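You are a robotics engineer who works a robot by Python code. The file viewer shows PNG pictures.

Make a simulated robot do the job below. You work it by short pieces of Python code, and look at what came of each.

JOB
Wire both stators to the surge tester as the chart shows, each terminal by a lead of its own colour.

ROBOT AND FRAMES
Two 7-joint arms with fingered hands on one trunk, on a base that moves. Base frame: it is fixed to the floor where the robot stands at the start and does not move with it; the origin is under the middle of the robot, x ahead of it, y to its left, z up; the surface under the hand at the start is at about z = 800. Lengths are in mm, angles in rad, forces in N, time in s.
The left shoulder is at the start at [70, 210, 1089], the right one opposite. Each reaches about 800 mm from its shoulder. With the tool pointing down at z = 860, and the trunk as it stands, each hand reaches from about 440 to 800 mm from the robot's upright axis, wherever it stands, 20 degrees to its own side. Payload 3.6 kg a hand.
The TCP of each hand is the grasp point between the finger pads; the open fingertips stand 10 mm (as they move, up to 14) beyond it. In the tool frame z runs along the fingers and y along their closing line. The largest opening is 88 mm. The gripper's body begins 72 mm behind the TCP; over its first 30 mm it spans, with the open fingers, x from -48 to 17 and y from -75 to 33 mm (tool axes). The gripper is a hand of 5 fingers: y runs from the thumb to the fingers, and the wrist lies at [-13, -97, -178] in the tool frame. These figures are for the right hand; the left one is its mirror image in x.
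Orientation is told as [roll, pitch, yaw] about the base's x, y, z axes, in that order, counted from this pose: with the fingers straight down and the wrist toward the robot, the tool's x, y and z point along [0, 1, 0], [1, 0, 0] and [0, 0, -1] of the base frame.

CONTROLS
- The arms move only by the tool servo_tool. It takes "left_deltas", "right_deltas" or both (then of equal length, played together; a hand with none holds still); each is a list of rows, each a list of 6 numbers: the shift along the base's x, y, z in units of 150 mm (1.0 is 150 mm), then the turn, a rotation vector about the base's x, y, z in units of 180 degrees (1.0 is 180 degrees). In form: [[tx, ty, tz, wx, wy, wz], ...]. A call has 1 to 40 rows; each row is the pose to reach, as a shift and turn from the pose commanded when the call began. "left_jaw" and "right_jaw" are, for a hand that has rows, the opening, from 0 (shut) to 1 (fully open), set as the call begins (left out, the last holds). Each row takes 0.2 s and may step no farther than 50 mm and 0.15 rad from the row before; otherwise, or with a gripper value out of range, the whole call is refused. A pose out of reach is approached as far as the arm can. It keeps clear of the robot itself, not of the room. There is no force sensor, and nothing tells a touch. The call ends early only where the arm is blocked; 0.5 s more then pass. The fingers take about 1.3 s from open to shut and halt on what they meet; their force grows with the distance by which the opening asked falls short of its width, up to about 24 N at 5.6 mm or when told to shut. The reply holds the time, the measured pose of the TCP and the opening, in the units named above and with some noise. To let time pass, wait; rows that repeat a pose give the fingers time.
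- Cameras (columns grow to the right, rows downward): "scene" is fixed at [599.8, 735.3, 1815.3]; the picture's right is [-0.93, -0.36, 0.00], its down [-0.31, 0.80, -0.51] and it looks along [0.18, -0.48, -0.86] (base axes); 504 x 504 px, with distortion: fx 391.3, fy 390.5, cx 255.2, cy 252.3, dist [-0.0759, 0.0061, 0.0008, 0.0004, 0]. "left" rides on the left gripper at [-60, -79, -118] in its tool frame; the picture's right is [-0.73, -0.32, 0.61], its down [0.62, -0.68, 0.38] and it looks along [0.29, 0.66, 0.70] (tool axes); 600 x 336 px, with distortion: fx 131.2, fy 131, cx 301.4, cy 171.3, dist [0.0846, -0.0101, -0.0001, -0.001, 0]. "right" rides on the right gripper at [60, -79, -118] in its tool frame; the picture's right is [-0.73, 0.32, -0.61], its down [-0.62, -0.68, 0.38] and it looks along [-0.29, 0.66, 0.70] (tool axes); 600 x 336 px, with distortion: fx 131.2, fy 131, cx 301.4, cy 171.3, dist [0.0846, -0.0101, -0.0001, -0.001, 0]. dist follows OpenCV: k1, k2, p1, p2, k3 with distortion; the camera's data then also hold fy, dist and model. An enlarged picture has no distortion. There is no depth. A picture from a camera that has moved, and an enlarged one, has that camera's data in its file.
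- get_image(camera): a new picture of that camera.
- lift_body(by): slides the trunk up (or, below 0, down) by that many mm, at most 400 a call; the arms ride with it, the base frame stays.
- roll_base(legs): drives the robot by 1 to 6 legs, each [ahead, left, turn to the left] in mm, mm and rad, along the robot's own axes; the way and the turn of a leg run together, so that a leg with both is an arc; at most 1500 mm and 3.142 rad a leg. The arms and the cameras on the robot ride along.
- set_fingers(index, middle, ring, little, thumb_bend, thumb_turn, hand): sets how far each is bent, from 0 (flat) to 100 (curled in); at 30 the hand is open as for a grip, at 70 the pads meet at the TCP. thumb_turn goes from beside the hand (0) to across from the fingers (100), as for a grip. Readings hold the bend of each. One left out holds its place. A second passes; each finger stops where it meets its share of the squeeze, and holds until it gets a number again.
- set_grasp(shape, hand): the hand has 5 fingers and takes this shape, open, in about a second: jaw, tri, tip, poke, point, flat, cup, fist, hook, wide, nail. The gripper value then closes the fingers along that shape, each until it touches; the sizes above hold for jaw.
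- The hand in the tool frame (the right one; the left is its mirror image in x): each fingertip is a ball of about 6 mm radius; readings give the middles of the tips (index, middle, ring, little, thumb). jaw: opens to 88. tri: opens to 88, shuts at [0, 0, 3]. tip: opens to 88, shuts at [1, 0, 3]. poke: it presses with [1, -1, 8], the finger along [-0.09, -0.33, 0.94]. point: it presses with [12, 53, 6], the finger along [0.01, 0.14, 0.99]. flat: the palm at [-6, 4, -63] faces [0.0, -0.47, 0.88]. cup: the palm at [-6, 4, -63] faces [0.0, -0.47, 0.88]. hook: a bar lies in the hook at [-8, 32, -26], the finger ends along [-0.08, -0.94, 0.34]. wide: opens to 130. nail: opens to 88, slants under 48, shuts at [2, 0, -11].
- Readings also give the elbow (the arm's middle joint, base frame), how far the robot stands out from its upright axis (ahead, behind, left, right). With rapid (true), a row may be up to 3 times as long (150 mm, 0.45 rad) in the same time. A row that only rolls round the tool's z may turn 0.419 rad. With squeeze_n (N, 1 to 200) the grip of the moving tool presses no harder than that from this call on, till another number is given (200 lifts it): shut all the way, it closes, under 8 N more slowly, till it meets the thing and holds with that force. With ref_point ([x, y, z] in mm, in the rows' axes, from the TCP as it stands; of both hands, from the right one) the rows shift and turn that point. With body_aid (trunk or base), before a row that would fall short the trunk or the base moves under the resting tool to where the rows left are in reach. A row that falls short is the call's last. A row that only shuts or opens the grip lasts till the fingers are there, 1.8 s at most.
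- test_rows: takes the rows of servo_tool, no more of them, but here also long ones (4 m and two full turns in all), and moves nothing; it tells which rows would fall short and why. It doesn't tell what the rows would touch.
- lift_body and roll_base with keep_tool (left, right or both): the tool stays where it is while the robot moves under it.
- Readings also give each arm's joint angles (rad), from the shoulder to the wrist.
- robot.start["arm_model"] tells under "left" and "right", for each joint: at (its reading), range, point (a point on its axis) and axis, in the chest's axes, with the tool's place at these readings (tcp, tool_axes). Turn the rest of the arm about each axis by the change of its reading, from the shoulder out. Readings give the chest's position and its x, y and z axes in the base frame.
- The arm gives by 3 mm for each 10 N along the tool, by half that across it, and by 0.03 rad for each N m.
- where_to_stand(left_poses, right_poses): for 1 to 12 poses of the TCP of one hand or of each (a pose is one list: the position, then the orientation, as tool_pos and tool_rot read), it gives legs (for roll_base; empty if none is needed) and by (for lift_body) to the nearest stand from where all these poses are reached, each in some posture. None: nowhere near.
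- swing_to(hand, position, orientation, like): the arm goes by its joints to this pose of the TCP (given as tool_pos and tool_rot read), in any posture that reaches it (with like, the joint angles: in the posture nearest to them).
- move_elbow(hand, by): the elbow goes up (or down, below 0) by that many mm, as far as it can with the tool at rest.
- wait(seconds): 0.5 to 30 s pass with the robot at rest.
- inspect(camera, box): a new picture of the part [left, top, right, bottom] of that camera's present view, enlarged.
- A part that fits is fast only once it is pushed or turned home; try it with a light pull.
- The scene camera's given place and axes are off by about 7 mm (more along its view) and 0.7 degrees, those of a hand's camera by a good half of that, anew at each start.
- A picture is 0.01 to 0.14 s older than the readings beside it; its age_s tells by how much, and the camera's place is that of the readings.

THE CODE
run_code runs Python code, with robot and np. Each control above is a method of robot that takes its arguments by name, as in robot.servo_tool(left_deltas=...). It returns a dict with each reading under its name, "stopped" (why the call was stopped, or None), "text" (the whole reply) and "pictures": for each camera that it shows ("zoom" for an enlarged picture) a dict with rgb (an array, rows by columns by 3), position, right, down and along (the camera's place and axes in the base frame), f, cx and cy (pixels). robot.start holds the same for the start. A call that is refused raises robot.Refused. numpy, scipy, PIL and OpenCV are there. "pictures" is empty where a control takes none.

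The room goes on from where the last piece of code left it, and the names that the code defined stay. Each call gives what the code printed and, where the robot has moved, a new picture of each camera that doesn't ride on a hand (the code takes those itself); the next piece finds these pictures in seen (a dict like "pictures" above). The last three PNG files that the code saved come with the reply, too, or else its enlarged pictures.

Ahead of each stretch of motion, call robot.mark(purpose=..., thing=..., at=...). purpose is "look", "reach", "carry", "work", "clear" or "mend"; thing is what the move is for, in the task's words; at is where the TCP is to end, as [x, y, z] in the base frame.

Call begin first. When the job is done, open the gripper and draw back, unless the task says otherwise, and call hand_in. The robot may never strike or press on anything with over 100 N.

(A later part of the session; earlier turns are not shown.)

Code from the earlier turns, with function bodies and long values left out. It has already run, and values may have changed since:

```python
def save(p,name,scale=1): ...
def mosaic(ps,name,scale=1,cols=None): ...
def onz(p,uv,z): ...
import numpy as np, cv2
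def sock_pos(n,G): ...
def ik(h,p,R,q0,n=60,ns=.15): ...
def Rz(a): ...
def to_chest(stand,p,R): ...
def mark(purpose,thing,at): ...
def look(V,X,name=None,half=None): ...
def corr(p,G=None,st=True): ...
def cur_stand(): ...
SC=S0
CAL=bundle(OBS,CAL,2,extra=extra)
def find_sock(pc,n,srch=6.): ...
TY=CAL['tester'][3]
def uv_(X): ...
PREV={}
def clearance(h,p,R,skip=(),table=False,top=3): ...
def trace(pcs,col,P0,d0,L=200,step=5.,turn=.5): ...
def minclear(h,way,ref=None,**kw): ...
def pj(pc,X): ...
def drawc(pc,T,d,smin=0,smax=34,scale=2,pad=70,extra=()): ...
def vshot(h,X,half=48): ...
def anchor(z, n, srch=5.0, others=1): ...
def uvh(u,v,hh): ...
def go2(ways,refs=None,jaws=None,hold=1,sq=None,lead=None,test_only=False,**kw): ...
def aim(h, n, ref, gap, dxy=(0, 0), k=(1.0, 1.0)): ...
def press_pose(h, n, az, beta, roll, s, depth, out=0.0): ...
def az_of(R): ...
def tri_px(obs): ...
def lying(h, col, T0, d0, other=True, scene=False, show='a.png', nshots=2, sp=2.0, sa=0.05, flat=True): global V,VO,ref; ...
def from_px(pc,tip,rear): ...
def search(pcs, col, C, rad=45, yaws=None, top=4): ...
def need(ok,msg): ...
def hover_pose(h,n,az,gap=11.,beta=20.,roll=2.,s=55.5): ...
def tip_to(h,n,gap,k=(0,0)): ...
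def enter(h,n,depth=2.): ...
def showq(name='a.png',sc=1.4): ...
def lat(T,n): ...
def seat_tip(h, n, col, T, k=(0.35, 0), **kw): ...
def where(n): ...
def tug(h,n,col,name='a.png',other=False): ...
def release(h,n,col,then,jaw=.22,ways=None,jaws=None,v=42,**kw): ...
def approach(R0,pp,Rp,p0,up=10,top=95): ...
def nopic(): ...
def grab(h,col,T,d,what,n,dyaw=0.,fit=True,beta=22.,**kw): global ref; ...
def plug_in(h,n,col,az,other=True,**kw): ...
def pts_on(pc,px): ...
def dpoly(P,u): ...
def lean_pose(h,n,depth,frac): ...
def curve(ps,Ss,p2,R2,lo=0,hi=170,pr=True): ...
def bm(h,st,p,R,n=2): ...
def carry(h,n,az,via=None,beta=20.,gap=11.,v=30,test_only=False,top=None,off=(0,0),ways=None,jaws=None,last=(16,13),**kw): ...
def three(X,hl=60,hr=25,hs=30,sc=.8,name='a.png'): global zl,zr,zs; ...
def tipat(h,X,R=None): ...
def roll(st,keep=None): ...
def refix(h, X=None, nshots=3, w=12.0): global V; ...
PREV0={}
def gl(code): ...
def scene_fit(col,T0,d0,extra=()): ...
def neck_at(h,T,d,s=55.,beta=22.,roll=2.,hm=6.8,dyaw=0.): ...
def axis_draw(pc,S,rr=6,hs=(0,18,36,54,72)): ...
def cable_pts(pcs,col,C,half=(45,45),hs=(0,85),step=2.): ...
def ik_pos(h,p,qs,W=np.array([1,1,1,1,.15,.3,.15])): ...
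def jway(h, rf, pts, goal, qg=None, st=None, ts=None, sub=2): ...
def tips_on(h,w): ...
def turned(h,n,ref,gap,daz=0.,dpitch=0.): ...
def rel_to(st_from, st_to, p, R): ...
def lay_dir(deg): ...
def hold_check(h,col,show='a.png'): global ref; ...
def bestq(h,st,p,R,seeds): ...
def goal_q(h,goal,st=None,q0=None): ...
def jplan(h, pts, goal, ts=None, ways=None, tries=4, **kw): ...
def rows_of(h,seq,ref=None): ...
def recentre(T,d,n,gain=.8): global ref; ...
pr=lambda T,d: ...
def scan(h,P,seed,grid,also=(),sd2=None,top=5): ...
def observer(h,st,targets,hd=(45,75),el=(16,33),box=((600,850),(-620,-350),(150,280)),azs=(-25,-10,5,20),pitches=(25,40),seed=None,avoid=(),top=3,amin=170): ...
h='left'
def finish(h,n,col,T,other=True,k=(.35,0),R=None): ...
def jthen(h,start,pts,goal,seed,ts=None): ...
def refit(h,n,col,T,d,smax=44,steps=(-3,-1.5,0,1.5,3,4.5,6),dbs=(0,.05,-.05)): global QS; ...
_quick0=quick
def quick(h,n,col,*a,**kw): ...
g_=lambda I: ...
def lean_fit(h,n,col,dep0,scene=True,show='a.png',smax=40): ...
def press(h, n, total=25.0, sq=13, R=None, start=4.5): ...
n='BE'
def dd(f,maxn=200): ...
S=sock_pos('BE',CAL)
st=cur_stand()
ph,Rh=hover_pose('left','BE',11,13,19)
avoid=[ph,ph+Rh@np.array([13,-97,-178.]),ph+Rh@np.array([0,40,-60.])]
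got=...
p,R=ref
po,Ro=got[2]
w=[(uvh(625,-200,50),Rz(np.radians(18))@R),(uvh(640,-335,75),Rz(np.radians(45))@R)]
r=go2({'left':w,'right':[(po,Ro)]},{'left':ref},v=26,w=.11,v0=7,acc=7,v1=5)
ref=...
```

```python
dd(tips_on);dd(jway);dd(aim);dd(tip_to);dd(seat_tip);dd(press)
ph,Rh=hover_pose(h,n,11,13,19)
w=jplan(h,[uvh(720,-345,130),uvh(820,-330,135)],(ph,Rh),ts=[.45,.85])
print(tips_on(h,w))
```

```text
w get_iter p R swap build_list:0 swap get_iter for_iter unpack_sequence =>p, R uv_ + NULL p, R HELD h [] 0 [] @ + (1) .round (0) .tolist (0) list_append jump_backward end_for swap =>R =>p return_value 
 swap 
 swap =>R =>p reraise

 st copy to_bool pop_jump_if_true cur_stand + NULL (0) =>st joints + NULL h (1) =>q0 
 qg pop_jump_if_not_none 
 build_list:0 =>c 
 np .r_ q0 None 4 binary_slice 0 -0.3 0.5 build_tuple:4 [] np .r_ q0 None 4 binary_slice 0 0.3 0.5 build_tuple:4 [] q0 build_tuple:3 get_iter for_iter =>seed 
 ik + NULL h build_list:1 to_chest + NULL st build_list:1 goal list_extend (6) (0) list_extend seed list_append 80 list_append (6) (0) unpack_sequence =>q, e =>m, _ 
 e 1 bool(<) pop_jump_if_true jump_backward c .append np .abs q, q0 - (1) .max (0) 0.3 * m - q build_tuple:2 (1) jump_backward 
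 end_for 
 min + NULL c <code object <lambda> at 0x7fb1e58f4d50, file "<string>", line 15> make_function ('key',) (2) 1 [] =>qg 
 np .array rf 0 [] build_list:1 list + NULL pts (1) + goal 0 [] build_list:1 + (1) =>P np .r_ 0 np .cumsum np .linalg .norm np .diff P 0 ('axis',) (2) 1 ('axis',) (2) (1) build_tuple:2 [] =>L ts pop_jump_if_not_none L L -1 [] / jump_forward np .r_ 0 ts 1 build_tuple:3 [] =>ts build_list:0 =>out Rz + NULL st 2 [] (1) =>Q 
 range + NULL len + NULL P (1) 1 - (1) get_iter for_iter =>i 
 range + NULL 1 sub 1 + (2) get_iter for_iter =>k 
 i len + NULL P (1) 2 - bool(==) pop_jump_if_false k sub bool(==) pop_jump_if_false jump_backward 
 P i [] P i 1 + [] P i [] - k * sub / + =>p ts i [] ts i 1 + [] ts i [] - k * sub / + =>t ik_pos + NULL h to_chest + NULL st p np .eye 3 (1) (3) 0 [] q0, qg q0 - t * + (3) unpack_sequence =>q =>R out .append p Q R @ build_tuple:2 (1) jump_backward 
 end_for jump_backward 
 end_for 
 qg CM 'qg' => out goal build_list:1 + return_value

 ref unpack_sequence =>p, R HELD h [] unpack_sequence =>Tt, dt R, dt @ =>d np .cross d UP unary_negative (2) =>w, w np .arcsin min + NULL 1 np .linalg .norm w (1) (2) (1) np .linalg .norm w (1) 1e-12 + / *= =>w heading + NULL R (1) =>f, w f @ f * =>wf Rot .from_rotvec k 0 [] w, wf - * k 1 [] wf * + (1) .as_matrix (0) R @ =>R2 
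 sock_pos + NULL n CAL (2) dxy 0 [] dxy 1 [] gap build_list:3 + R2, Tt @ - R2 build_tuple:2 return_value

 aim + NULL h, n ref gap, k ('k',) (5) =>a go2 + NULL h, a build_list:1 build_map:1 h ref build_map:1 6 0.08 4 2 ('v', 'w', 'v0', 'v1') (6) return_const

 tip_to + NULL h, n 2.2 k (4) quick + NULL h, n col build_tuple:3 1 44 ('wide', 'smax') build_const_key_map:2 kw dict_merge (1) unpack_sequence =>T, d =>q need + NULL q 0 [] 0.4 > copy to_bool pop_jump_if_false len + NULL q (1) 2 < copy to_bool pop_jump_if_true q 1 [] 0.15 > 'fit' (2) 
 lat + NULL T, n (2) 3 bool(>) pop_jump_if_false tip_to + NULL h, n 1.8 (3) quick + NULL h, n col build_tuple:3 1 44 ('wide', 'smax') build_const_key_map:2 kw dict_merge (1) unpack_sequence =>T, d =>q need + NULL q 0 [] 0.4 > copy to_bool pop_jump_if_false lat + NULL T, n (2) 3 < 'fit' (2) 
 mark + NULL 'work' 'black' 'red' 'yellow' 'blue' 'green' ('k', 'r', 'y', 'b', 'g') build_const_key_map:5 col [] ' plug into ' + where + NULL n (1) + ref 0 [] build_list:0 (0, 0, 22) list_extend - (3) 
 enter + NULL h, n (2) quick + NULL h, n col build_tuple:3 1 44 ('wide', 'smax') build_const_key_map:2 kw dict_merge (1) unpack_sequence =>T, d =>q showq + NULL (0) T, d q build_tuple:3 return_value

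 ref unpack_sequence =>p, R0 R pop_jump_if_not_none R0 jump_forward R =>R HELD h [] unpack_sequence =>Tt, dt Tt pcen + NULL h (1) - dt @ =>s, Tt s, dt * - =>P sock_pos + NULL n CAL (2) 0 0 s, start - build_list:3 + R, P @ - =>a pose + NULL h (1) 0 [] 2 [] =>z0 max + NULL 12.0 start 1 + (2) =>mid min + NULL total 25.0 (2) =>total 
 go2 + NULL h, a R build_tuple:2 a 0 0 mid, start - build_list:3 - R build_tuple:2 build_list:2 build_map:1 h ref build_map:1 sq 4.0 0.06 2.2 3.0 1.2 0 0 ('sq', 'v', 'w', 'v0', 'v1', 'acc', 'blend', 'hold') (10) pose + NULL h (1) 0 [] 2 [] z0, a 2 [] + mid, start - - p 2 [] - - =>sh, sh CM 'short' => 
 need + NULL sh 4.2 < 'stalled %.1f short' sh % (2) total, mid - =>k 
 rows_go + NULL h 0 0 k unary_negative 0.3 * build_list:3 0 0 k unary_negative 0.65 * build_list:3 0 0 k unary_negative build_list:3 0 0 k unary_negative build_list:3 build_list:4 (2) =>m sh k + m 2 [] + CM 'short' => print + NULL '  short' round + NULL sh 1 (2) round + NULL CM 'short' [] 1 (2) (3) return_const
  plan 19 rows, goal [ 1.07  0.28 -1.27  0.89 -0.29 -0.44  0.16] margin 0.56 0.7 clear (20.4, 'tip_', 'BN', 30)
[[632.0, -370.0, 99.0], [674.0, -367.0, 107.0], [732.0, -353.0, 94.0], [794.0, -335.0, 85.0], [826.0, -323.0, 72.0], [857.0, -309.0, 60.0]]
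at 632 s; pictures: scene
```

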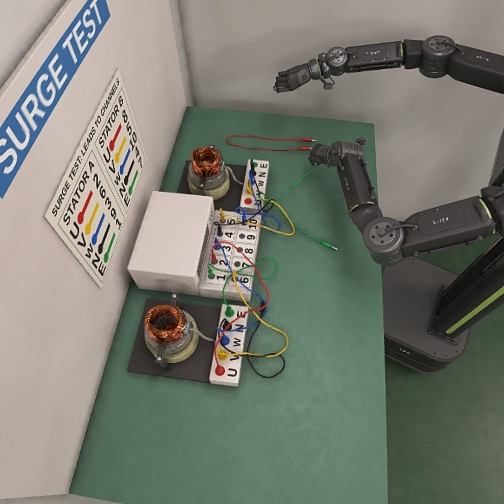

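```python
r=go2({h:w},{h:ref},v=28,w=.11,v0=7,acc=8,v1=3)
if r:
    ref=w[-1]
    hold_check(h,'g',None)
    T,d,q=quick(h,n,'g',wide=1,smax=44); showq('b.png')
    three(S+[0,0,30],60,25,30)
```

```text
21 rows left t 637.3 off [ 3.2 -0.1 -0.8] q [ 1.16  0.3  -1.48  0.91 -0.3  -0.48  0.36] gap 13.9 
  hold {'beta': 14.0, 'skew': -0.6, 's': 55.7, 'out': 2.6, 'y': -2.8, 'gap': 13.9} [0.78]
  t 637.3 beta 13.8 skew -0.8 s 55.8 out 5.3 y -1.1 gap 13.9 | tip-socket u,v,z [ 2.57 -1.48 12.23] top leans [5.1 2.1] q [0.72 0.54] sd [0.23 0.08 0.06] [[], [('BE', 0.03)]] 1.5+0.8s
at 637 s; pictures: scene, b.png, a.png
```

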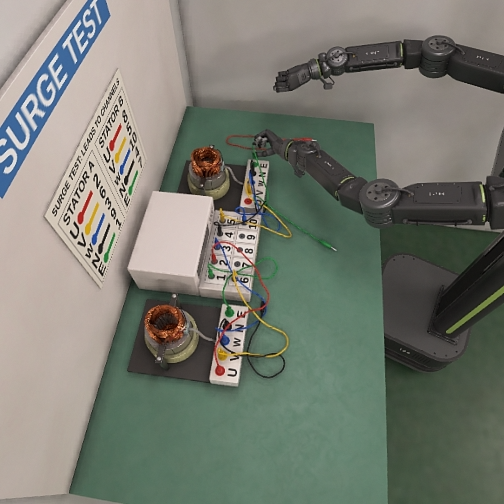

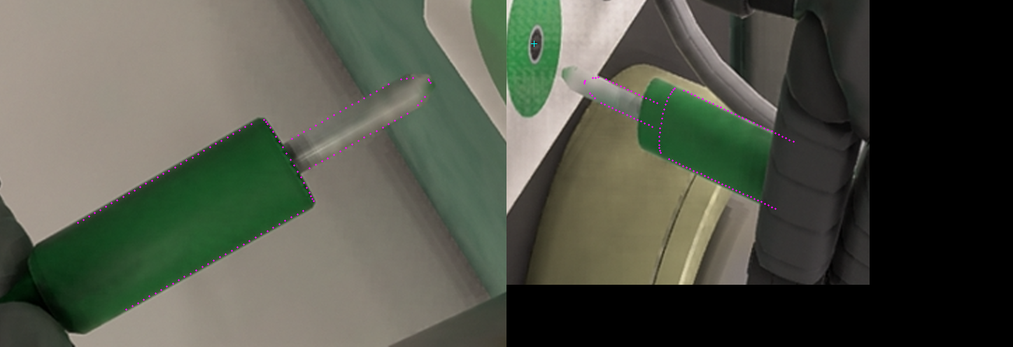

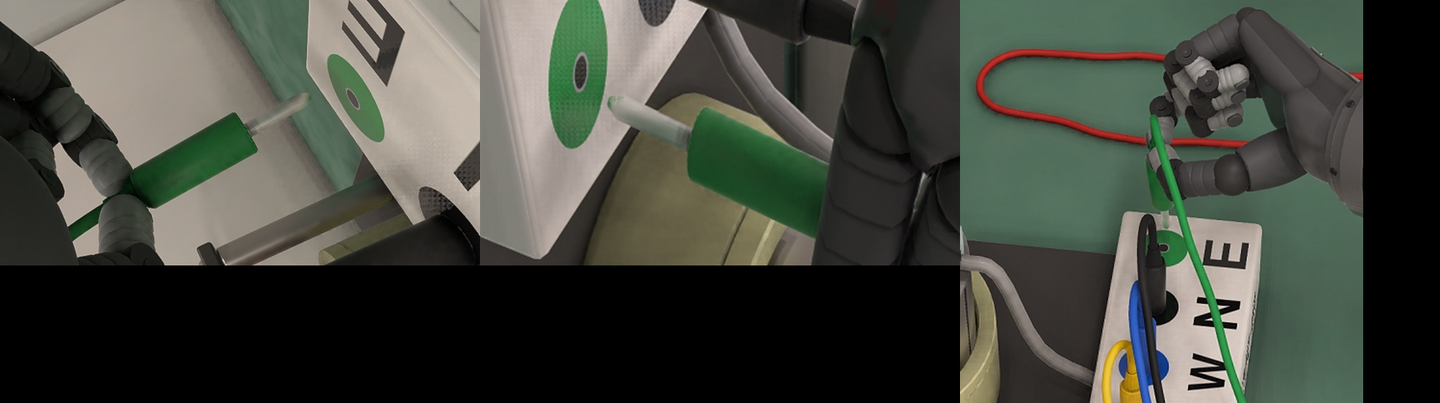

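```python
dd(_quick0);dd(anchor);dd(refix)
print(PREV)
```

```text
make_cell make_cell make_cell make_cell make_cell make_cell 
 held to_bool pop_jump_if_false tipgap + NULL h (1) 9.8 bool(<) pop_jump_if_false Lost + NULL 'pinch is empty' (1) raise_varargs 
 guess + NULL h (1) unpack_sequence =>p, R HELD h [] unpack_sequence =>Tt, dt sock_pos + NULL n CAL (2) =>S depth pop_jump_if_not_none p, R Tt 22 dt * - @ + S + 2 / jump_forward S build_list:0 (0, 0, 14) list_extend + =>X _t .time (0) =>t0 
 vshot + NULL h, X 46 (3) build_list:1 =>zs 
 other to_bool pop_jump_if_false zs .append vshot + NULL OTHER h [] X 46 (3) (1) 
 _t .time (0) =>t1 zs get_iter z swap build_list:0 swap get_iter for_iter =>z anchor + NULL z n (2) list_append jump_backward end_for =>A =>z A get_iter a swap build_list:0 swap get_iter for_iter =>a a 0 [] list_append jump_backward end_for =>pcs =>a tool_at + NULL zs 0 [] 'station' [] (1) =>ref ref unpack_sequence =>p, R CAL 'st:' zs 0 [] 'station' [] + [] .copy (0) PREV h => 
 other to_bool pop_jump_if_false CAL 'st:' zs 1 [] 'station' [] + [] .copy (0) PREV OTHER h [] => 
 LAST h '_fingertips' + [] =>tp p, R pcen + NULL h (1) 0 tp 0 [] 1 [] tp 4 [] 1 [] + 2 / 0.5 - 0 build_list:3 + @ + =>C p, R Tt @ + R, dt @ swap =>T0 =>d0 T0 C - d0 @ =>s0 T0 s0 d0 * - =>P0 R None None build_slice:2 1 build_tuple:2 [] =>yv np .cross yv d0 (2) =>o0 
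 depth pop_jump_if_not_none 
 C S T0 d0 yv build_tuple:5 <code object prior at 0x7fb1e5ad4ff0, file "<string>", line 101> make_function set_function_attribute =>prior 
 wide to_bool pop_jump_if_false (0, 0.11, -0.11, 0.22, -0.22, 0.34, -0.34, 0.47, -0.47) get_iter b swap build_list:0 swap get_iter for_iter =>b b 0 build_tuple:2 list_append jump_backward end_for swap =>b (0, -3.5) build_list:1 + jump_forward ((0, 0), (0, -2.5), (0.08, 0), (-0.08, 0)) get_iter db ds sk dd swap build_list:0 swap get_iter for_iter unpack_sequence =>db =>ds wide 1 bool(>) pop_jump_if_false (0, 0.1, -0.1) jump_forward (0,) get_iter get_iter for_iter =>sk unit + NULL d0 db o0 * + sk yv * + (1) =>dd P0 s0 ds + dd * + dd build_tuple:2 list_append jump_backward end_for jump_backward end_for =>inits =>sk =>ds =>db =>dd max + NULL 0 S 2 [] T0 2 [] - (2) =>smin jump_forward 
 S depth build_tuple:2 <code object prior at 0x7fb1e5fda250, file "<string>", line 104> make_function set_function_attribute =>prior 
 held to_bool pop_jump_if_false unit + NULL S P0 - (1) jump_forward UP unary_negative =>dd np .unique np .clip depth np .array build_list:0 (0, -3.0, -6, -9, 3) list_extend (1) + 1 17.7 (3) (1) get_iter k swap build_list:0 swap get_iter for_iter =>k S k dd * + dd build_tuple:2 list_append jump_backward end_for =>inits =>k max + NULL 1.5 depth (2) =>smin 
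 mfit + NULL pcs inits prior col smin smax (6) unpack_sequence =>T =>d =>q =>sd in_hand + NULL h ref T d (4) unpack_sequence =>Tt, dt =>info 
 held to_bool pop_jump_if_false min + NULL q (1) 0.2 bool(>) pop_jump_if_false Tt, dt build_tuple:2 HELD h => 
 pcs =>QP T d smin smax S build_tuple:5 =>QS LOG .append LAST 'time_s' [] n info build_tuple:3 (1) _t .time (0) =>t2 
 print + NULL '  t' LAST 'time_s' [] build_list:2 info .items (0) get_iter kv swap build_list:0 swap get_iter for_iter =>kv '%s %s' kv % list_append jump_backward end_for swap =>kv list_extend '| tip-socket u,v,z' list_append np .array T S - U_ @ T S - V_ @ T S - 2 [] build_list:3 (1) .round 2 (1) list_append 'top leans' list_append np .degrees d unary_negative U_ @ d unary_negative V_ @ build_list:2 (1) .round 1 (1) list_append 'q' list_append np .round q 2 (2) list_append 'sd' list_append sd .round 2 (1) list_append A get_iter a swap build_list:0 swap get_iter for_iter =>a a 1 [] list_append jump_backward end_for swap =>a list_append '%.1f+%.1fs' t1 t0 - t2 t1 - build_tuple:2 % list_append (6) (0) 
 T d q build_tuple:3 return_value 
 swap 
 swap =>z reraise 
 swap 
 swap =>a reraise 
 swap 
 swap =>b reraise 
 swap 
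 swap =>dd =>sk =>ds =>db reraise 
 swap 
 swap =>k reraise 
 swap 
 swap =>kv reraise 
 swap 
 swap =>a reraise

 make_cell 
 'st:' z 'station' [] + =>k corr + NULL z (1) =>pc sock_pos + NULL n CAL (2) =>S sorted + NULL SOCK get_iter m swap build_list:0 swap get_iter for_iter =>m, m n bool(!=) pop_jump_if_true jump_backward m FILLED contains_op pop_jump_if_true jump_backward inview + NULL pc sock_pos + NULL m CAL (2) 25 (3) to_bool pop_jump_if_true jump_backward m list_append jump_backward end_for swap =>m S build_tuple:1 <code object <lambda> at 0x7fb1e5b5da50, file "<string>", line 76> make_function set_function_attribute ('key',) (2) None 3 binary_slice =>near build_list:0 =>got 
 n build_list:1 near + get_iter for_iter =>m 
 len + NULL got (1) others bool(>) pop_jump_if_false jump_forward 
 find_sock + NULL pc, m srch (3) =>f 
 f to_bool pop_jump_if_true jump_backward f 1 [] 0.5 bool(>) pop_jump_if_true jump_backward f 2 [] 30 bool(>=) pop_jump_if_true jump_backward abs + NULL f 3 [] 1 - (1) 0.07 bool(<) pop_jump_if_true jump_backward f 4 [] 4.5 bool(<) pop_jump_if_true jump_backward 
 ray + NULL pc, f 0 [] (2) unpack_sequence =>o, dv sock_pos + NULL m CAL (2) =>X np .eye 3 (1) np .outer dv, dv (2) - =>Pm, got .append m, Pm Pm, X o - @ f 2 [] 64 / 2 ** m, n bool(==) pop_jump_if_false 0.12 jump_forward 0.2 2 ** / build_tuple:4 (1) jump_backward 
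 end_for 
 got to_bool pop_jump_if_true pc build_list:0 build_tuple:2 return_value 
 np .eye 3 (1) 1.44 / sum + NULL <code object <genexpr> at 0x7fb1e5a55530, file "<string>", line 84> make_function got get_iter (0) (1) + =>H np .linalg .solve H sum + NULL <code object <genexpr> at 0x7fb1e5a54e30, file "<string>", line 84> make_function got get_iter (0) (1) (2) =>t CAL k [] None 3 copy copy copy binary_slice baseT + NULL STBASE z 'station' [] [] (1) 0 [] .T t @ += swap swap swap => 
 corr + NULL z (1) got get_iter m P e w swap build_list:0 swap get_iter for_iter unpack_sequence =>m =>P =>e =>w m round + NULL float + NULL np .linalg .norm P t @ e - (1) (1) 2 (2) build_tuple:2 list_append jump_backward end_for swap =>w =>e =>P =>m build_tuple:2 return_value 
 swap 
 swap =>m reraise 
 push_exc_info 
 Exception check_exc_match pop_jump_if_false None =>f pop_except jump_backward_no_interrupt reraise 
 copy pop_except reraise swap 
 swap =>w =>e =>P =>m reraise

 make_cell make_cell make_cell make_cell make_cell make_cell 
 w 5.0 build_tuple:2 get_iter for_iter =>ww 
 shoot + NULL h, X nshots 55 ('half',) (4) =>V solve + NULL V True ww (3) =>rf 'st:' V 'station' [] + =>k 
 V .get 'obs' build_list:0 (2) =>obs 'ba:%d' BASE 0 [] % =>b 
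 len + NULL obs (1) 3 bool(<) pop_jump_if_false print + NULL '  few' V 'saw' [] (2) jump_backward 
 CAL b [] .copy (0) =>x0 PREV0 .get h np .zeros 6 (1) (2) =>s0 np .array build_list:0 (1.0, 1.0, 1.5, 0.003, 0.003, 0.002) list_extend (1) =>sg 
 b k obs s0 sg x0 build_tuple:6 <code object res at 0x55fb2d525480, file "<string>", line 13> make_function set_function_attribute =>res 
 least_squares + NULL res np .r_ x0 s0 build_tuple:2 [] np .r_ 1 1 0.002 sg build_tuple:4 [] 'soft_l1' ('x_scale', 'loss') (4) =>s, s .x None 3 binary_slice CAL b => s .x 3 None binary_slice CAL k => s .x 3 None binary_slice .copy (0) PREV h => 
 print + NULL '  base off' CAL b [] .round 4 (1) 'hand' s .x 3 None binary_slice .round 3 (1) V 'saw' [] 'rms' np .sqrt np .mean res s .x (1) None 2 len + NULL obs (1) * binary_slice 2 ** (1) (1) .round 2 (1) (7) 
 np .linalg .norm CAL b [] x0 - None 2 binary_slice (1) 2.5 bool(<) pop_jump_if_true jump_backward abs + NULL CAL b [] 2 [] x0 2 [] - (1) 0.004 bool(<) pop_jump_if_true jump_backward return_const 
 end_for return_const
{'right': array([ 2.5107586 ,  0.28560279, -1.23775031, -0.00061549,  0.001321  , -0.00168943]), 'left': array([ 1.66681424,  6.12625245,  1.0944789 ,  0.00136434,  0.00596353, -0.00194433])}
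at 637 s; pictures: none, as the robot has not moved
```

```python
z=vshot(h,S+[0,0,14],46)
pc,got=anchor(z,n,srch=9.0); print(got)
if got:
    PREV[h]=CAL['st:'+z['station']].copy(); print(PREV[h])
    hold_check(h,'g',None)
    T,d,q=quick(h,n,'g',wide=1,smax=44); showq('b.png')
else:
    print(find_sock(pc,n,9.0)); save(axis_draw(pc,S),'b.png',1.5)
```

```text
[]
(array([387.84005929, 154.10219792]), 0.9340448975563049, 64, np.float64(1.0766281590726214), np.float64(1.1802493262005664))
Traceback (most recent call last):
  File "code354", line 9, in <module>
    print(find_sock(pc,n,9.0)); save(axis_draw(pc,S),'b.png',1.5)
                                ~~~~^^^^^^^^^^^^^^^^^^^^^^^^^^^^^
  File "code1", line 8, in save
    im=Image.fromarray(p['rgb'])
                       ~^^^^^^^
IndexError: only integers, slices (`:`), ellipsis (`...`), numpy.newaxis (`None`) and integer or boolean arrays are valid indices
at 637 s; pictures: 2471_zoom.png
```

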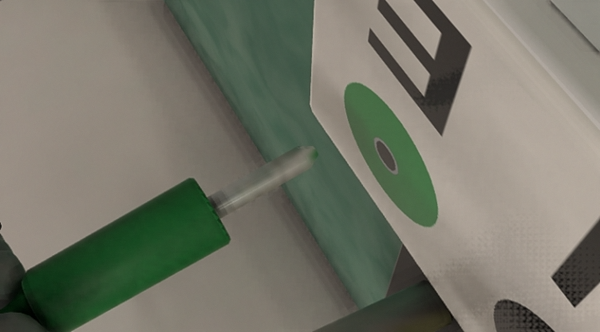

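```python
print(PREV0)
old=PREV[h].copy()
for trial in [np.r_[0,0,0,old[3:]], np.zeros(6), np.r_[2.5,0.3,-1.2,old[3:]]]:
    PREV[h]=trial.copy()
    z=vshot(h,S+[0,0,14],46)
    pc=corr(z); f=find_sock(pc,n,9.0); print(trial.round(3), f, pj(pc,S[None]))
    pc,got=anchor(z,n,srch=9.0); print('  ',got,CAL['st:'+z['station']].round(3))
nopic()
```

```text
{}
[ 0.     0.     0.     0.001  0.006 -0.002] (array([381.52923666, 114.49296553]), 0.9528698325157166, 64, np.float64(1.0508347812944727), np.float64(0.7862267145064072)) [[393.77068218 118.2862087 ]]
   [('BE', 0.02)] [-0.228  1.348 -1.198  0.001  0.006 -0.002]
[0. 0. 0. 0. 0. 0.] (array([373.93875074, 118.64461002]), 0.9497712850570679, 64, np.float64(1.076278631445592), np.float64(0.4241955972223441)) [[390.63959055 118.34386867]]
   [] [0. 0. 0. 0. 0. 0.]
[ 2.5    0.3   -1.2    0.001  0.006 -0.002] (array([380.05550294, 118.64141339]), 0.9474048018455505, 64, np.float64(1.0233600641030682), np.float64(0.45811460883604027)) [[387.71377823 120.33630107]]
   [('BE', 0.01)] [ 2.332  1.055 -1.997  0.001  0.006 -0.002]
at 637 s; pictures: a.png
```

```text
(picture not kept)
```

```python
PREV[h]=np.r_[3.8,0.8,-2.2,old[3:]]
hold_check(h,'g',None)
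T,d,q=quick(h,n,'g',wide=1,smax=44); showq('b.png')
print(PREV[h])
```

```text
hold {'beta': 14.6, 'skew': -0.3, 's': 55.7, 'out': 2.5, 'y': -2.8, 'gap': 13.9} [0.78]
  t 637.3 beta 13.7 skew -0.9 s 55.7 out 1.7 y -3.3 gap 13.9 | tip-socket u,v,z [-0.71 -5.4   9.07] top leans [5.2 2. ] q [0.74 0.81] sd [0.22 0.07 0.05] [[('BE', 0.0)], [('BE', 0.0)]] 1.6+1.0s
[ 3.7279034   0.90055362 -2.46317965  0.00136434  0.00596353 -0.00194433]
at 637 s; pictures: b.png
```

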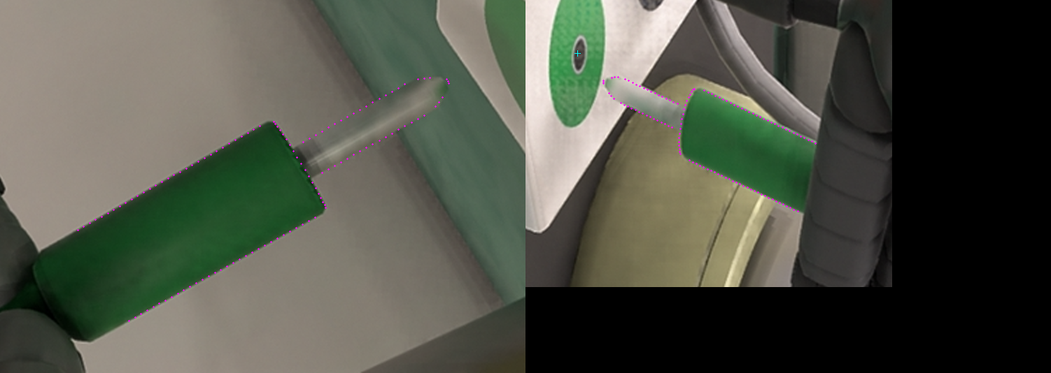

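```python
a=aim(h,n,ref,-22,k=(.35,0)); print(clearance(h,a[0],a[1],skip=(n,)))
D=finish(h,n,'g',T,k=(0.35,0))
```

```text
[(2.4, 'tip_', 'BN'), (3.7, 'tip_', 'BN'), (14.0, 'tmcp', 'BN')]
3 rows left t 638.0 off [-1.4 -0.2 -2.4] q [ 1.12  0.31 -1.45  0.92 -0.4  -0.48  0.4 ] gap 12.6 
  t 638.0 beta 13.6 skew -1.0 s 55.8 out 2.3 y -2.9 gap 12.6 | tip-socket u,v,z [-0.86  0.92  1.95] top leans [3.8 1.6] q [0.75 0.71] sd [0.23 0.07 0.05] [[('BE', 0.01)], [('BE', 0.0)]] 1.8+1.0s
3 rows left t 638.7 off [-0.1 -1.2  0.2] q [ 1.11  0.3  -1.44  0.89 -0.42 -0.47  0.42] gap 13.8 
  t 638.7 beta 13.4 skew -0.8 s 55.7 out 1.8 y -3.4 gap 13.8 | tip-socket u,v,z [ 0.03  0.23 -1.93] top leans [4.  1.9] q [0.79 0.74] sd [0.23 0.07 0.05] [[('BE', 0.0)], [('BE', 0.0)]] 2.0+0.7s
4 rows left t 640.0 off [-1.8 -1.   2.3] q [ 1.09  0.29 -1.43  0.89 -0.46 -0.48  0.44] gap 13.8 
  t 641.0 asked [  0.   0. -13.] moved [ 0.5 -0.5 -8.2] thumb [-0.4, -10.0, -10.9] gap 14.2 
  short 2.1 6.9
  depth [[(17.35, 4.51), (15.6, 0.83), (14.4, 0.6)], [(17.7, 1.38), (15.0, 0.52), (14.35, 0.45)]] [[], [('BE', 0.01)]] pinch-socket u,v,z [-1.5 -3.  38.5] gap 14.2
at 641 s; pictures: scene, a.png
```

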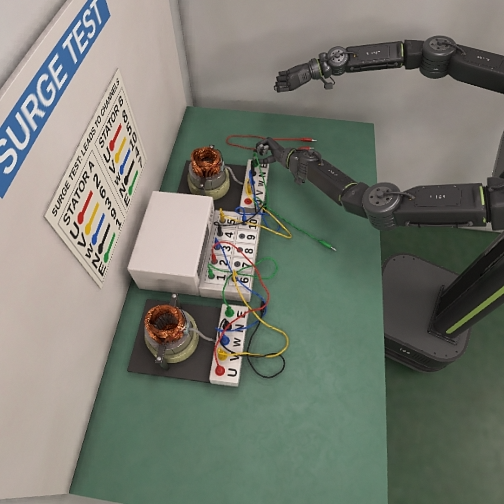

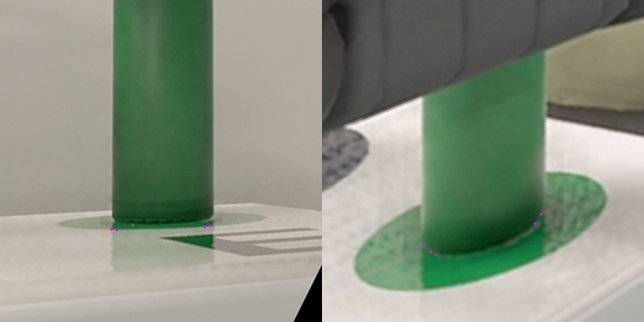

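```python
tug(h,n,'g',other=True)
save(look(SC,uvh(730,-120,30),half=62),'b.png',1.7)
```

```text
t 642.2 asked [0.  0.  9.9] moved [0.5 0.4 0.9] thumb [-1.9, -9.8, -10.1] gap 14.0 
  depth [[(17.95, 1.86), (16.75, 0.84), (15.45, 0.61)], [(18.25, 1.42), (17.6, 1.17), (15.1, 0.53)]] [[], [('BE', 0.01)]] pinch-socket u,v,z [-2.2 -2.6 39.6] gap 14.0
at 642 s; pictures: scene, a.png, b.png
```

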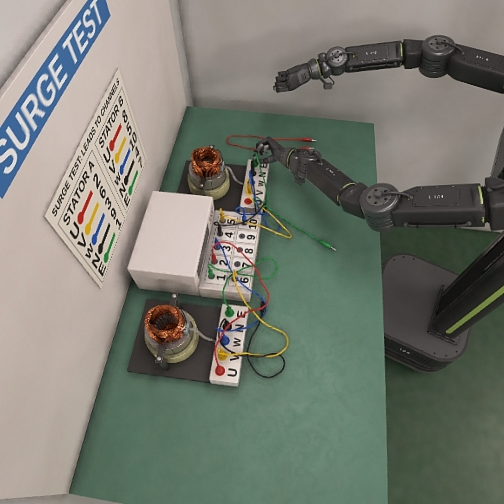

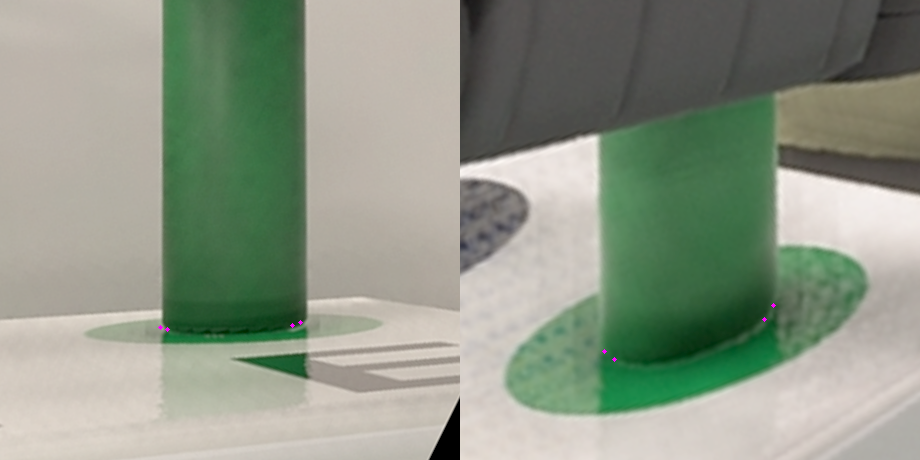

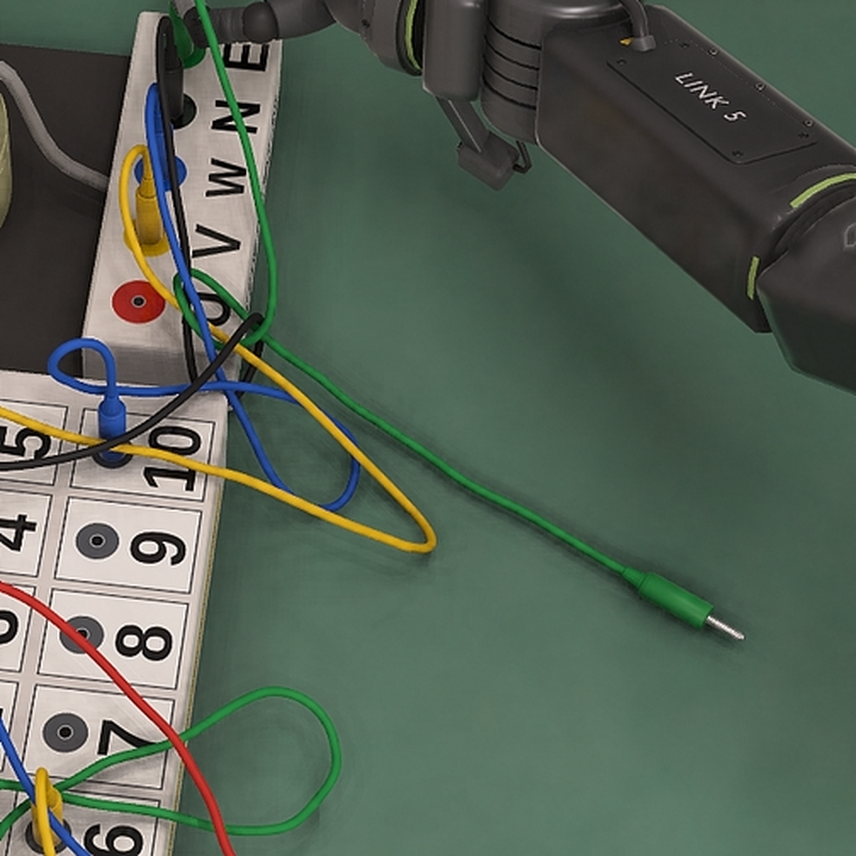

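```python
dd(trace);dd(onz);dd(from_px);dd(scene_fit);dd(cable_pts)
zs=look(SC,uvh(810,-470,0),half=50); pcs_=corr(zs); save(zs,'a.png',1.8)
zs2=look(SC,uvh(825,-160,45),half=22); save(zs2,'b.png',1.8)
zr=vshot('right',uvh(825,-160,45),half=28); save(zr,'c.png',1.6)
```

```text
make_cell make_cell 
 build_list:0 =>DT 
 pcs get_iter for_iter =>p 
 cmask + NULL p 'rgb' [] col (2) =>m DT .append distance_transform_edt + NULL m unary_invert (1) distance_transform_edt + NULL m (1) - (1) jump_backward 
 end_for 
 DT pcs build_tuple:2 <code object cost at 0x55fb1112ace0, file "<string>", line 7> make_function set_function_attribute =>cost 
 0.0 np .array P0 float (2) build_list:1 unit + NULL d0 (1) build_tuple:3 build_list:1 =>beam np .array np .linspace turn unary_negative turn 11 (3) get_iter a b swap build_list:0 swap get_iter for_iter =>a np .linspace turn unary_negative turn 11 (3) get_iter get_iter for_iter =>b, a b build_tuple:2 list_append jump_backward end_for jump_backward end_for swap =>b =>a (1) =>g 
 range + NULL int + NULL L, step / (1) (1) get_iter for_iter =>k 
 build_list:0 =>new 
 beam get_iter for_iter unpack_sequence =>c =>path =>d 
 frame + NULL d (1) unpack_sequence =>a, b d np .outer g None None build_slice:2 0 build_tuple:2 [] a (2) + np .outer g None None build_slice:2 1 build_tuple:2 [] b (2) + =>D D np .linalg .norm D 1 ('axis',) (2) None None build_slice:2 None build_tuple:2 [] /= =>D path -1 [] step D * + =>X c cost X (1) + 12 g 2 ** .sum 1 (1) * + =>cc 
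 np .argsort cc (1) None 6 binary_slice get_iter for_iter =>i new .append cc i [] path X i [] build_list:1 + D i [] build_tuple:3 (1) jump_backward end_for jump_backward 
 end_for 
 new .sort <code object <lambda> at 0x7fb1e5c1acd0, file "<string>", line 19> make_function ('key',) (1) new None 40 binary_slice =>beam jump_backward 
 end_for 
 np .array beam 0 [] 1 [] (1) =>P P cost P (1) build_tuple:2 return_value 
 swap 
 swap =>b =>a reraise

 ray + NULL p, uv (2) unpack_sequence =>o, d o, d z, o 2 [] - * d 2 [] / + return_value

 CAL 'zt' [] 0 [] 6.05 + =>z onz + NULL pc np .array tip float (2) z (3) onz + NULL pc np .array rear float (2) z (3) =>B, A A unit + NULL A, B - (1) build_tuple:2 return_value

 make_cell make_cell make_cell 
 CAL 'zt' [] 0 [] 6.05 + =>z np .array T0 0 [] T0 1 [] z build_list:3 (1) =>T0 unit + NULL d0 0 [] d0 1 [] 0 build_list:3 (1) =>d0 corr + NULL look + NULL SC T0 30 d0 * - None 30 (4) (1) build_list:1 list + NULL extra (1) + =>pcs 
 T0 d0 z build_tuple:3 <code object <lambda> at 0x7fb1e5f623a0, file "<string>", line 4> make_function set_function_attribute =>pr 
 range + NULL 10 (1) get_iter i dd swap build_list:0 swap get_iter for_iter =>i unit + NULL d0 rng .normal 0 0.06 3 (3) build_list:0 (1, 1, 0) list_extend * i 0 > * + (1) =>dd T0 30 d0 * - 30 dd * + rng .normal 0 2 3 (3) build_list:0 (1, 1, 0) list_extend * i 0 > * + dd build_tuple:2 list_append jump_backward end_for =>I =>i =>dd 
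 mfit + NULL pcs, I pr, col 0 48 0.6 ('shift',) (7) unpack_sequence =>T, d =>q, sd q CM 'q' => pcs CM 'pcs' => 
 print + NULL '  ' col uv_ + NULL T (1) round + NULL np .degrees np .arctan2 d 1 [] d 0 [] (2) TY - (1) 1 (2) np .round q 2 (2) (5) need + NULL q 0 [] 0.3 > 'scene fit' (2) T, d build_tuple:2 return_value 
 swap 
 swap =>dd =>i reraise

 np .mgrid half 0 [] unary_negative half 0 [] 0.1 + step build_slice:3 half 1 [] unary_negative half 1 [] 0.1 + step build_slice:3 hs 0 [] hs 1 [] 0.1 + step build_slice:3 build_tuple:3 [] .reshape 3 -1 (2) .T =>g, C np .outer g None None build_slice:2 0 build_tuple:2 [] U_ (2) + np .outer g None None build_slice:2 1 build_tuple:2 [] V_ (2) + np .outer g None None build_slice:2 2 build_tuple:2 [] UP (2) + =>X np .ones len + NULL X (1) bool (2) =>ok 
 pcs get_iter for_iter =>pc 
 cv2 .erode cmask + NULL pc 'rgb' [] col (2) .astype np .uint8 (1) np .ones (3, 3) np .uint8 (2) (2) =>m np .round pj + NULL pc, X (2) (1) .astype int (1) =>U, U None None build_slice:2 0 build_tuple:2 [] 0 >= U None None build_slice:2 0 build_tuple:2 [] m .shape 1 [] < & U None None build_slice:2 1 build_tuple:2 [] 0 >= & U None None build_slice:2 1 build_tuple:2 [] m .shape 0 [] < & =>ins 
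 ok, ins m np .clip U None None build_slice:2 1 build_tuple:2 [] 0 m .shape 0 [] 1 - (3) np .clip U None None build_slice:2 0 build_tuple:2 [] 0 m .shape 1 [] 1 - (3) build_tuple:2 [] 0 > & &= =>ok jump_backward 
 end_for 
 g, ok [] return_value
at 642 s; pictures: a.png, b.png, c.png
```

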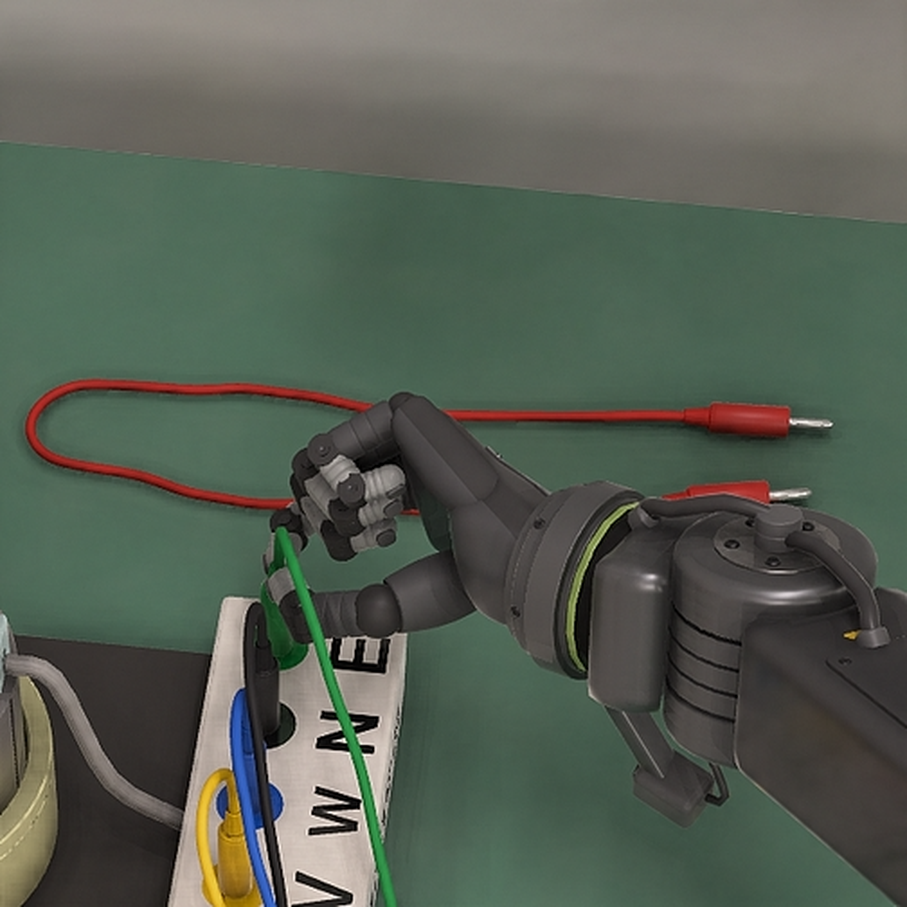

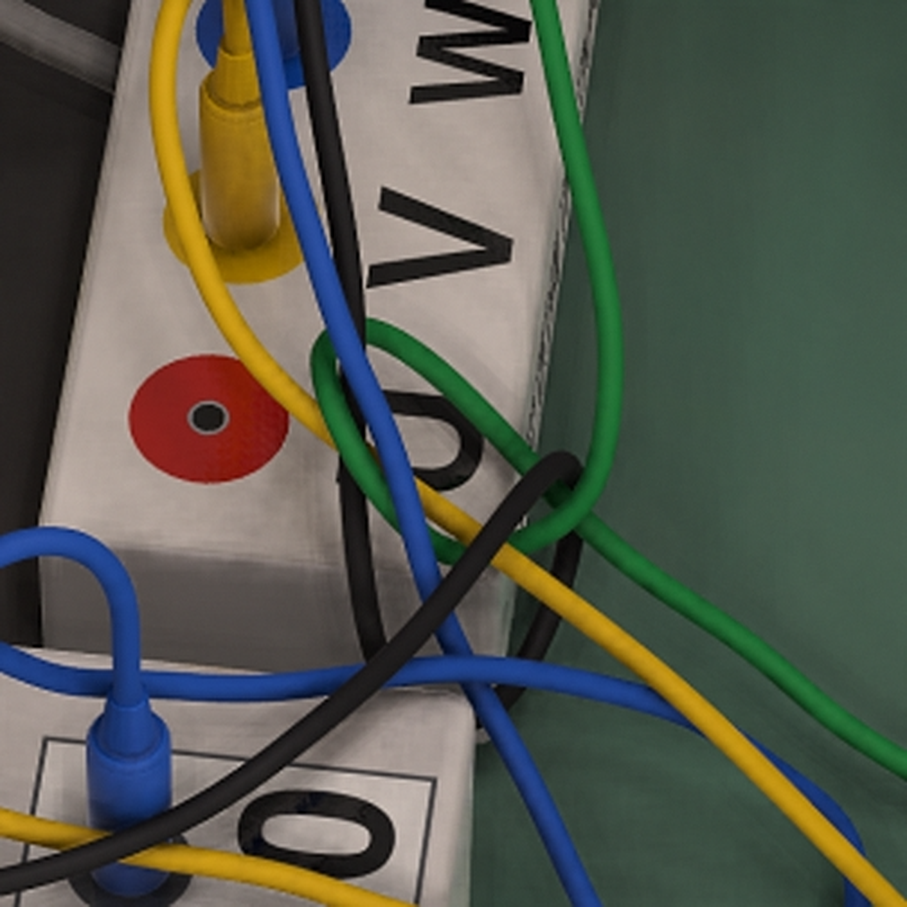

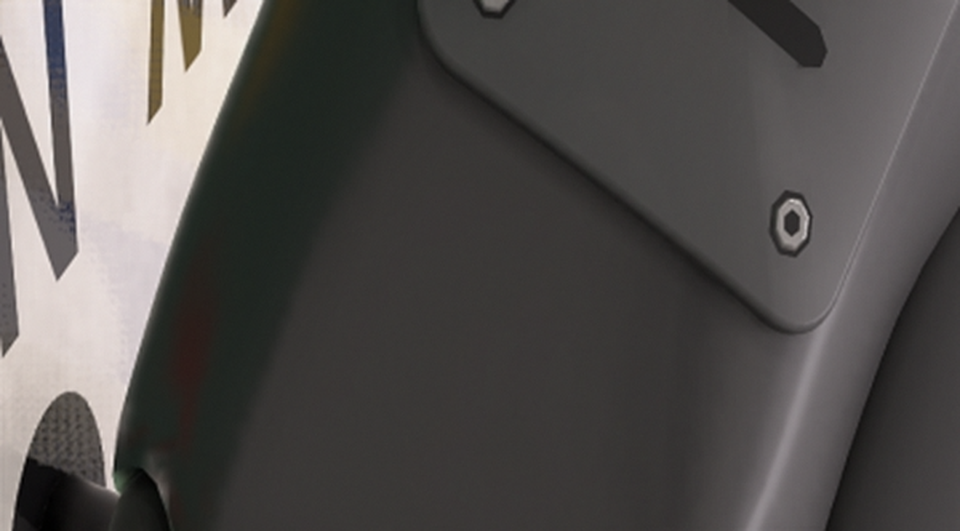

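```python
pl_=np.array([(685,416),(450,415),(365,405),(240,388),(190,390),(100,384),(55,392),(32,425),(45,455),(80,467),(140,477),(190,492),(280,505),(420,513),(560,507),(662,497)])/1.8
P_=np.array([onz(pcs_,u,CAL['zt'][0]+2) for u in pl_]); print(np.linalg.norm(np.diff(P_,axis=0),axis=1).sum()); print(np.array([uv_(x) for x in P_]).round())
Tg,dg=scene_fit('g',uvh(598,-72,6),lay_dir(-203) if False else Rz(TY+np.radians(-203))@np.array([1.,0,0]))
mosaic([drawc(CM['pcs'][0],Tg,dg,0,48)],'a.png')
```

```text
554.1921698348018
[[ 718. -502.    2.]
 [ 814. -490.    2.]
 [ 849. -491.    2.]
 [ 901. -494.    2.]
 [ 922. -490.    2.]
 [ 959. -489.    2.]
 [ 976. -482.    2.]
 [ 983. -462.    2.]
 [ 975. -446.    2.]
 [ 960. -441.    2.]
 [ 935. -439.    2.]
 [ 914. -434.    2.]
 [ 877. -431.    2.]
 [ 820. -434.    2.]
 [ 765. -445.    2.]
 [ 724. -456.    2.]]
   g [605.8 -66.4   6. ] 151.9 [0.17]
Traceback (most recent call last):
  File "code360", line 4, in <module>
    Tg,dg=scene_fit('g',uvh(598,-72,6),lay_dir(-203) if False else Rz(TY+np.radians(-203))@np.array([1.,0,0]))
          ~~~~~~~~~^^^^^^^^^^^^^^^^^^^^^^^^^^^^^^^^^^^^^^^^^^^^^^^^^^^^^^^^^^^^^^^^^^^^^^^^^^^^^^^^^^^^^^^^^^^
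Lost: scene fit
at 642 s; pictures: 2500_zoom.png
```

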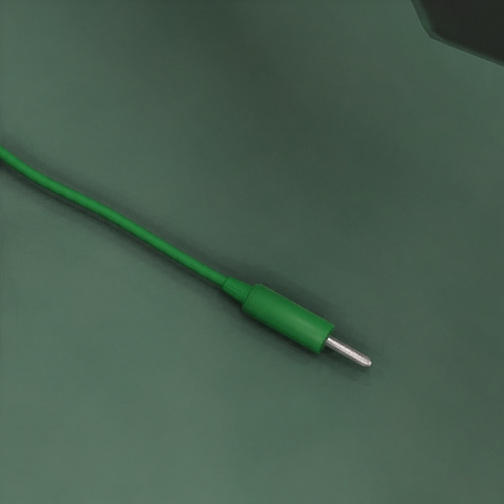

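```python
T0,d0=from_px(CM['pcs'][0],(371,364),(225,285))
Tg,dg=scene_fit('g',T0,d0)
st=cur_stand()
for be in (20,):
  for dy in (0,):
    pp,Rp=neck_at('left',Tg,dg,s=54,beta=be,dyaw=dy)
    for sd_ in ([1.4,1.1,-1.8,1.8,2.1,-.8,-.7],[1.4,1.1,-1.8,1.6,2.6,-.8,-1.1],[1.4,1.1,-1.8,1.6,2.6,-.8,-.5]):
        q_,e_,m_,P_=ik('left',*to_chest(st,pp,Rp),np.array(sd_),80); print(be,dy,q_.round(2),round(e_,2),round(m_,2))
for az in (-5,3,10,18):
    ph7,Rh7=hover_pose('left','7',az,13,19); print(az,[x.round(2) for x in goal_q('left',(ph7,Rh7))[:2]],bm('left',st,ph7,Rh7))
    a=press_pose('left','7',az,19,2,55.5,18); print(clearance('left',a[0],a[1],skip=('7',)))
print([ (j['range']) for j in robot.start['arm_model']['left']['joints']] if 'joints' in robot.start['arm_model']['left'] else robot.start['arm_model']['left'])
```

```text
g [580.4 -43.1   6.1] 152.6 [0.82]
20 0 [ 1.23  0.78 -1.8   1.    2.35 -1.38 -1.61] 0.08 0.03
20 0 [ 1.24  0.78 -1.81  1.    2.35 -1.38 -1.61] 0.08 0.04
20 0 [ 1.23  0.78 -1.8   1.    2.35 -1.38 -1.61] 0.08 0.03
-5 [array([ 0.82,  1.13, -1.07,  1.03, -0.11,  0.55,  0.02]), array([ 0.73,  1.1 , -0.9 ,  1.03, -0.28,  0.56,  0.12])] (np.float64(0.8614751207424588), array([ 0.7864556 ,  1.12130168, -1.00333614,  1.02504531, -0.17448606,  0.55224488,  0.06053898]))
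[(7.3, 'tmcp', '6'), (8.8, 'tip_', '6'), (9.1, 'tip_', '6')]
3 [array([ 1.04,  1.2 , -1.46,  1.17,  0.5 ,  0.34, -0.39]), array([ 0.63,  1.12, -0.8 ,  1.17, -0.33,  0.33,  0.19])] (np.float64(1.100396790339747), array([ 0.77565438,  1.1675375 , -1.0524282 ,  1.17023937,  0.02097626,  0.31332321, -0.05779728]))
[(9.4, 'tip_', '6'), (9.8, 'tip_', '6'), (13.1, 'tmcp', '6')]
10 [array([ 0.57,  1.12, -0.75,  1.27, -0.47,  0.13,  0.35]), array([ 0.61,  1.14, -0.82,  1.27, -0.26,  0.12,  0.16])] (np.float64(1.2330761869716804), array([ 0.4978903 ,  1.08063165, -0.6071307 ,  1.26798619, -0.85494125,  0.16653986,  0.65998743]))
[(10.7, 'tip_', '6'), (11.2, 'tip_', '6'), (18.2, 'tmcp', '6')]
18 [array([ 0.93,  1.21, -1.32,  1.35, -0.96, -0.2 ,  1.09]), array([ 0.7 ,  1.17, -0.98,  1.35, -0.63, -0.12,  0.63])] (np.float64(1.1622515313083333), array([ 0.56122704,  1.11801349, -0.75623205,  1.35101847, -0.02261363, -0.09431479, -0.07077962]))
[(13.0, 'tip_', '6'), (13.6, 'tip_', '6'), (23.9, 'tmcp', '6')]
{'at': [2.14588, 0.8409, -1.69262, 1.8106, 1.48126, -1.41215, 0.98035], 'range': [[-1.15192, 2.96706], [-0.40143, 2.56563], [-2.56563, 2.56563], [0.03491, 2.51327], [-2.86234, 2.86234], [-1.41372, 1.41372], [-3.00197, 3.00197]], 'point': [[67.3, 142.5, 0.3], [67.3, 210.5, 0.3], [118.7, 279.0, 33.8], [258.7, 419.8, 120.7], [329.0, 359.9, 152.4], [434.7, 197.5, 193.3], [467.9, 197.5, 149.5]], 'axis': [[0.0, -1.0, 0.0002], [-0.5459, 0.0001, 0.8378], [-0.5587, -0.7453, -0.3639], [0.4659, 0.081, -0.8811], [-0.5338, 0.8199, -0.2069], [-0.6612, -0.5572, -0.5023], [-0.6049, -0.0002, 0.7963]], 'slides': [False, False, False, False, False, False, False], 'tcp': [532.2, 184.9, 15.9], 'tool_axes': [[-0.0005, 1.0, -0.0002], [1.0, 0.0005, 0.0038], [0.0038, -0.0002, -1.0]]}
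at 642 s; pictures: 2501_zoom.png
```

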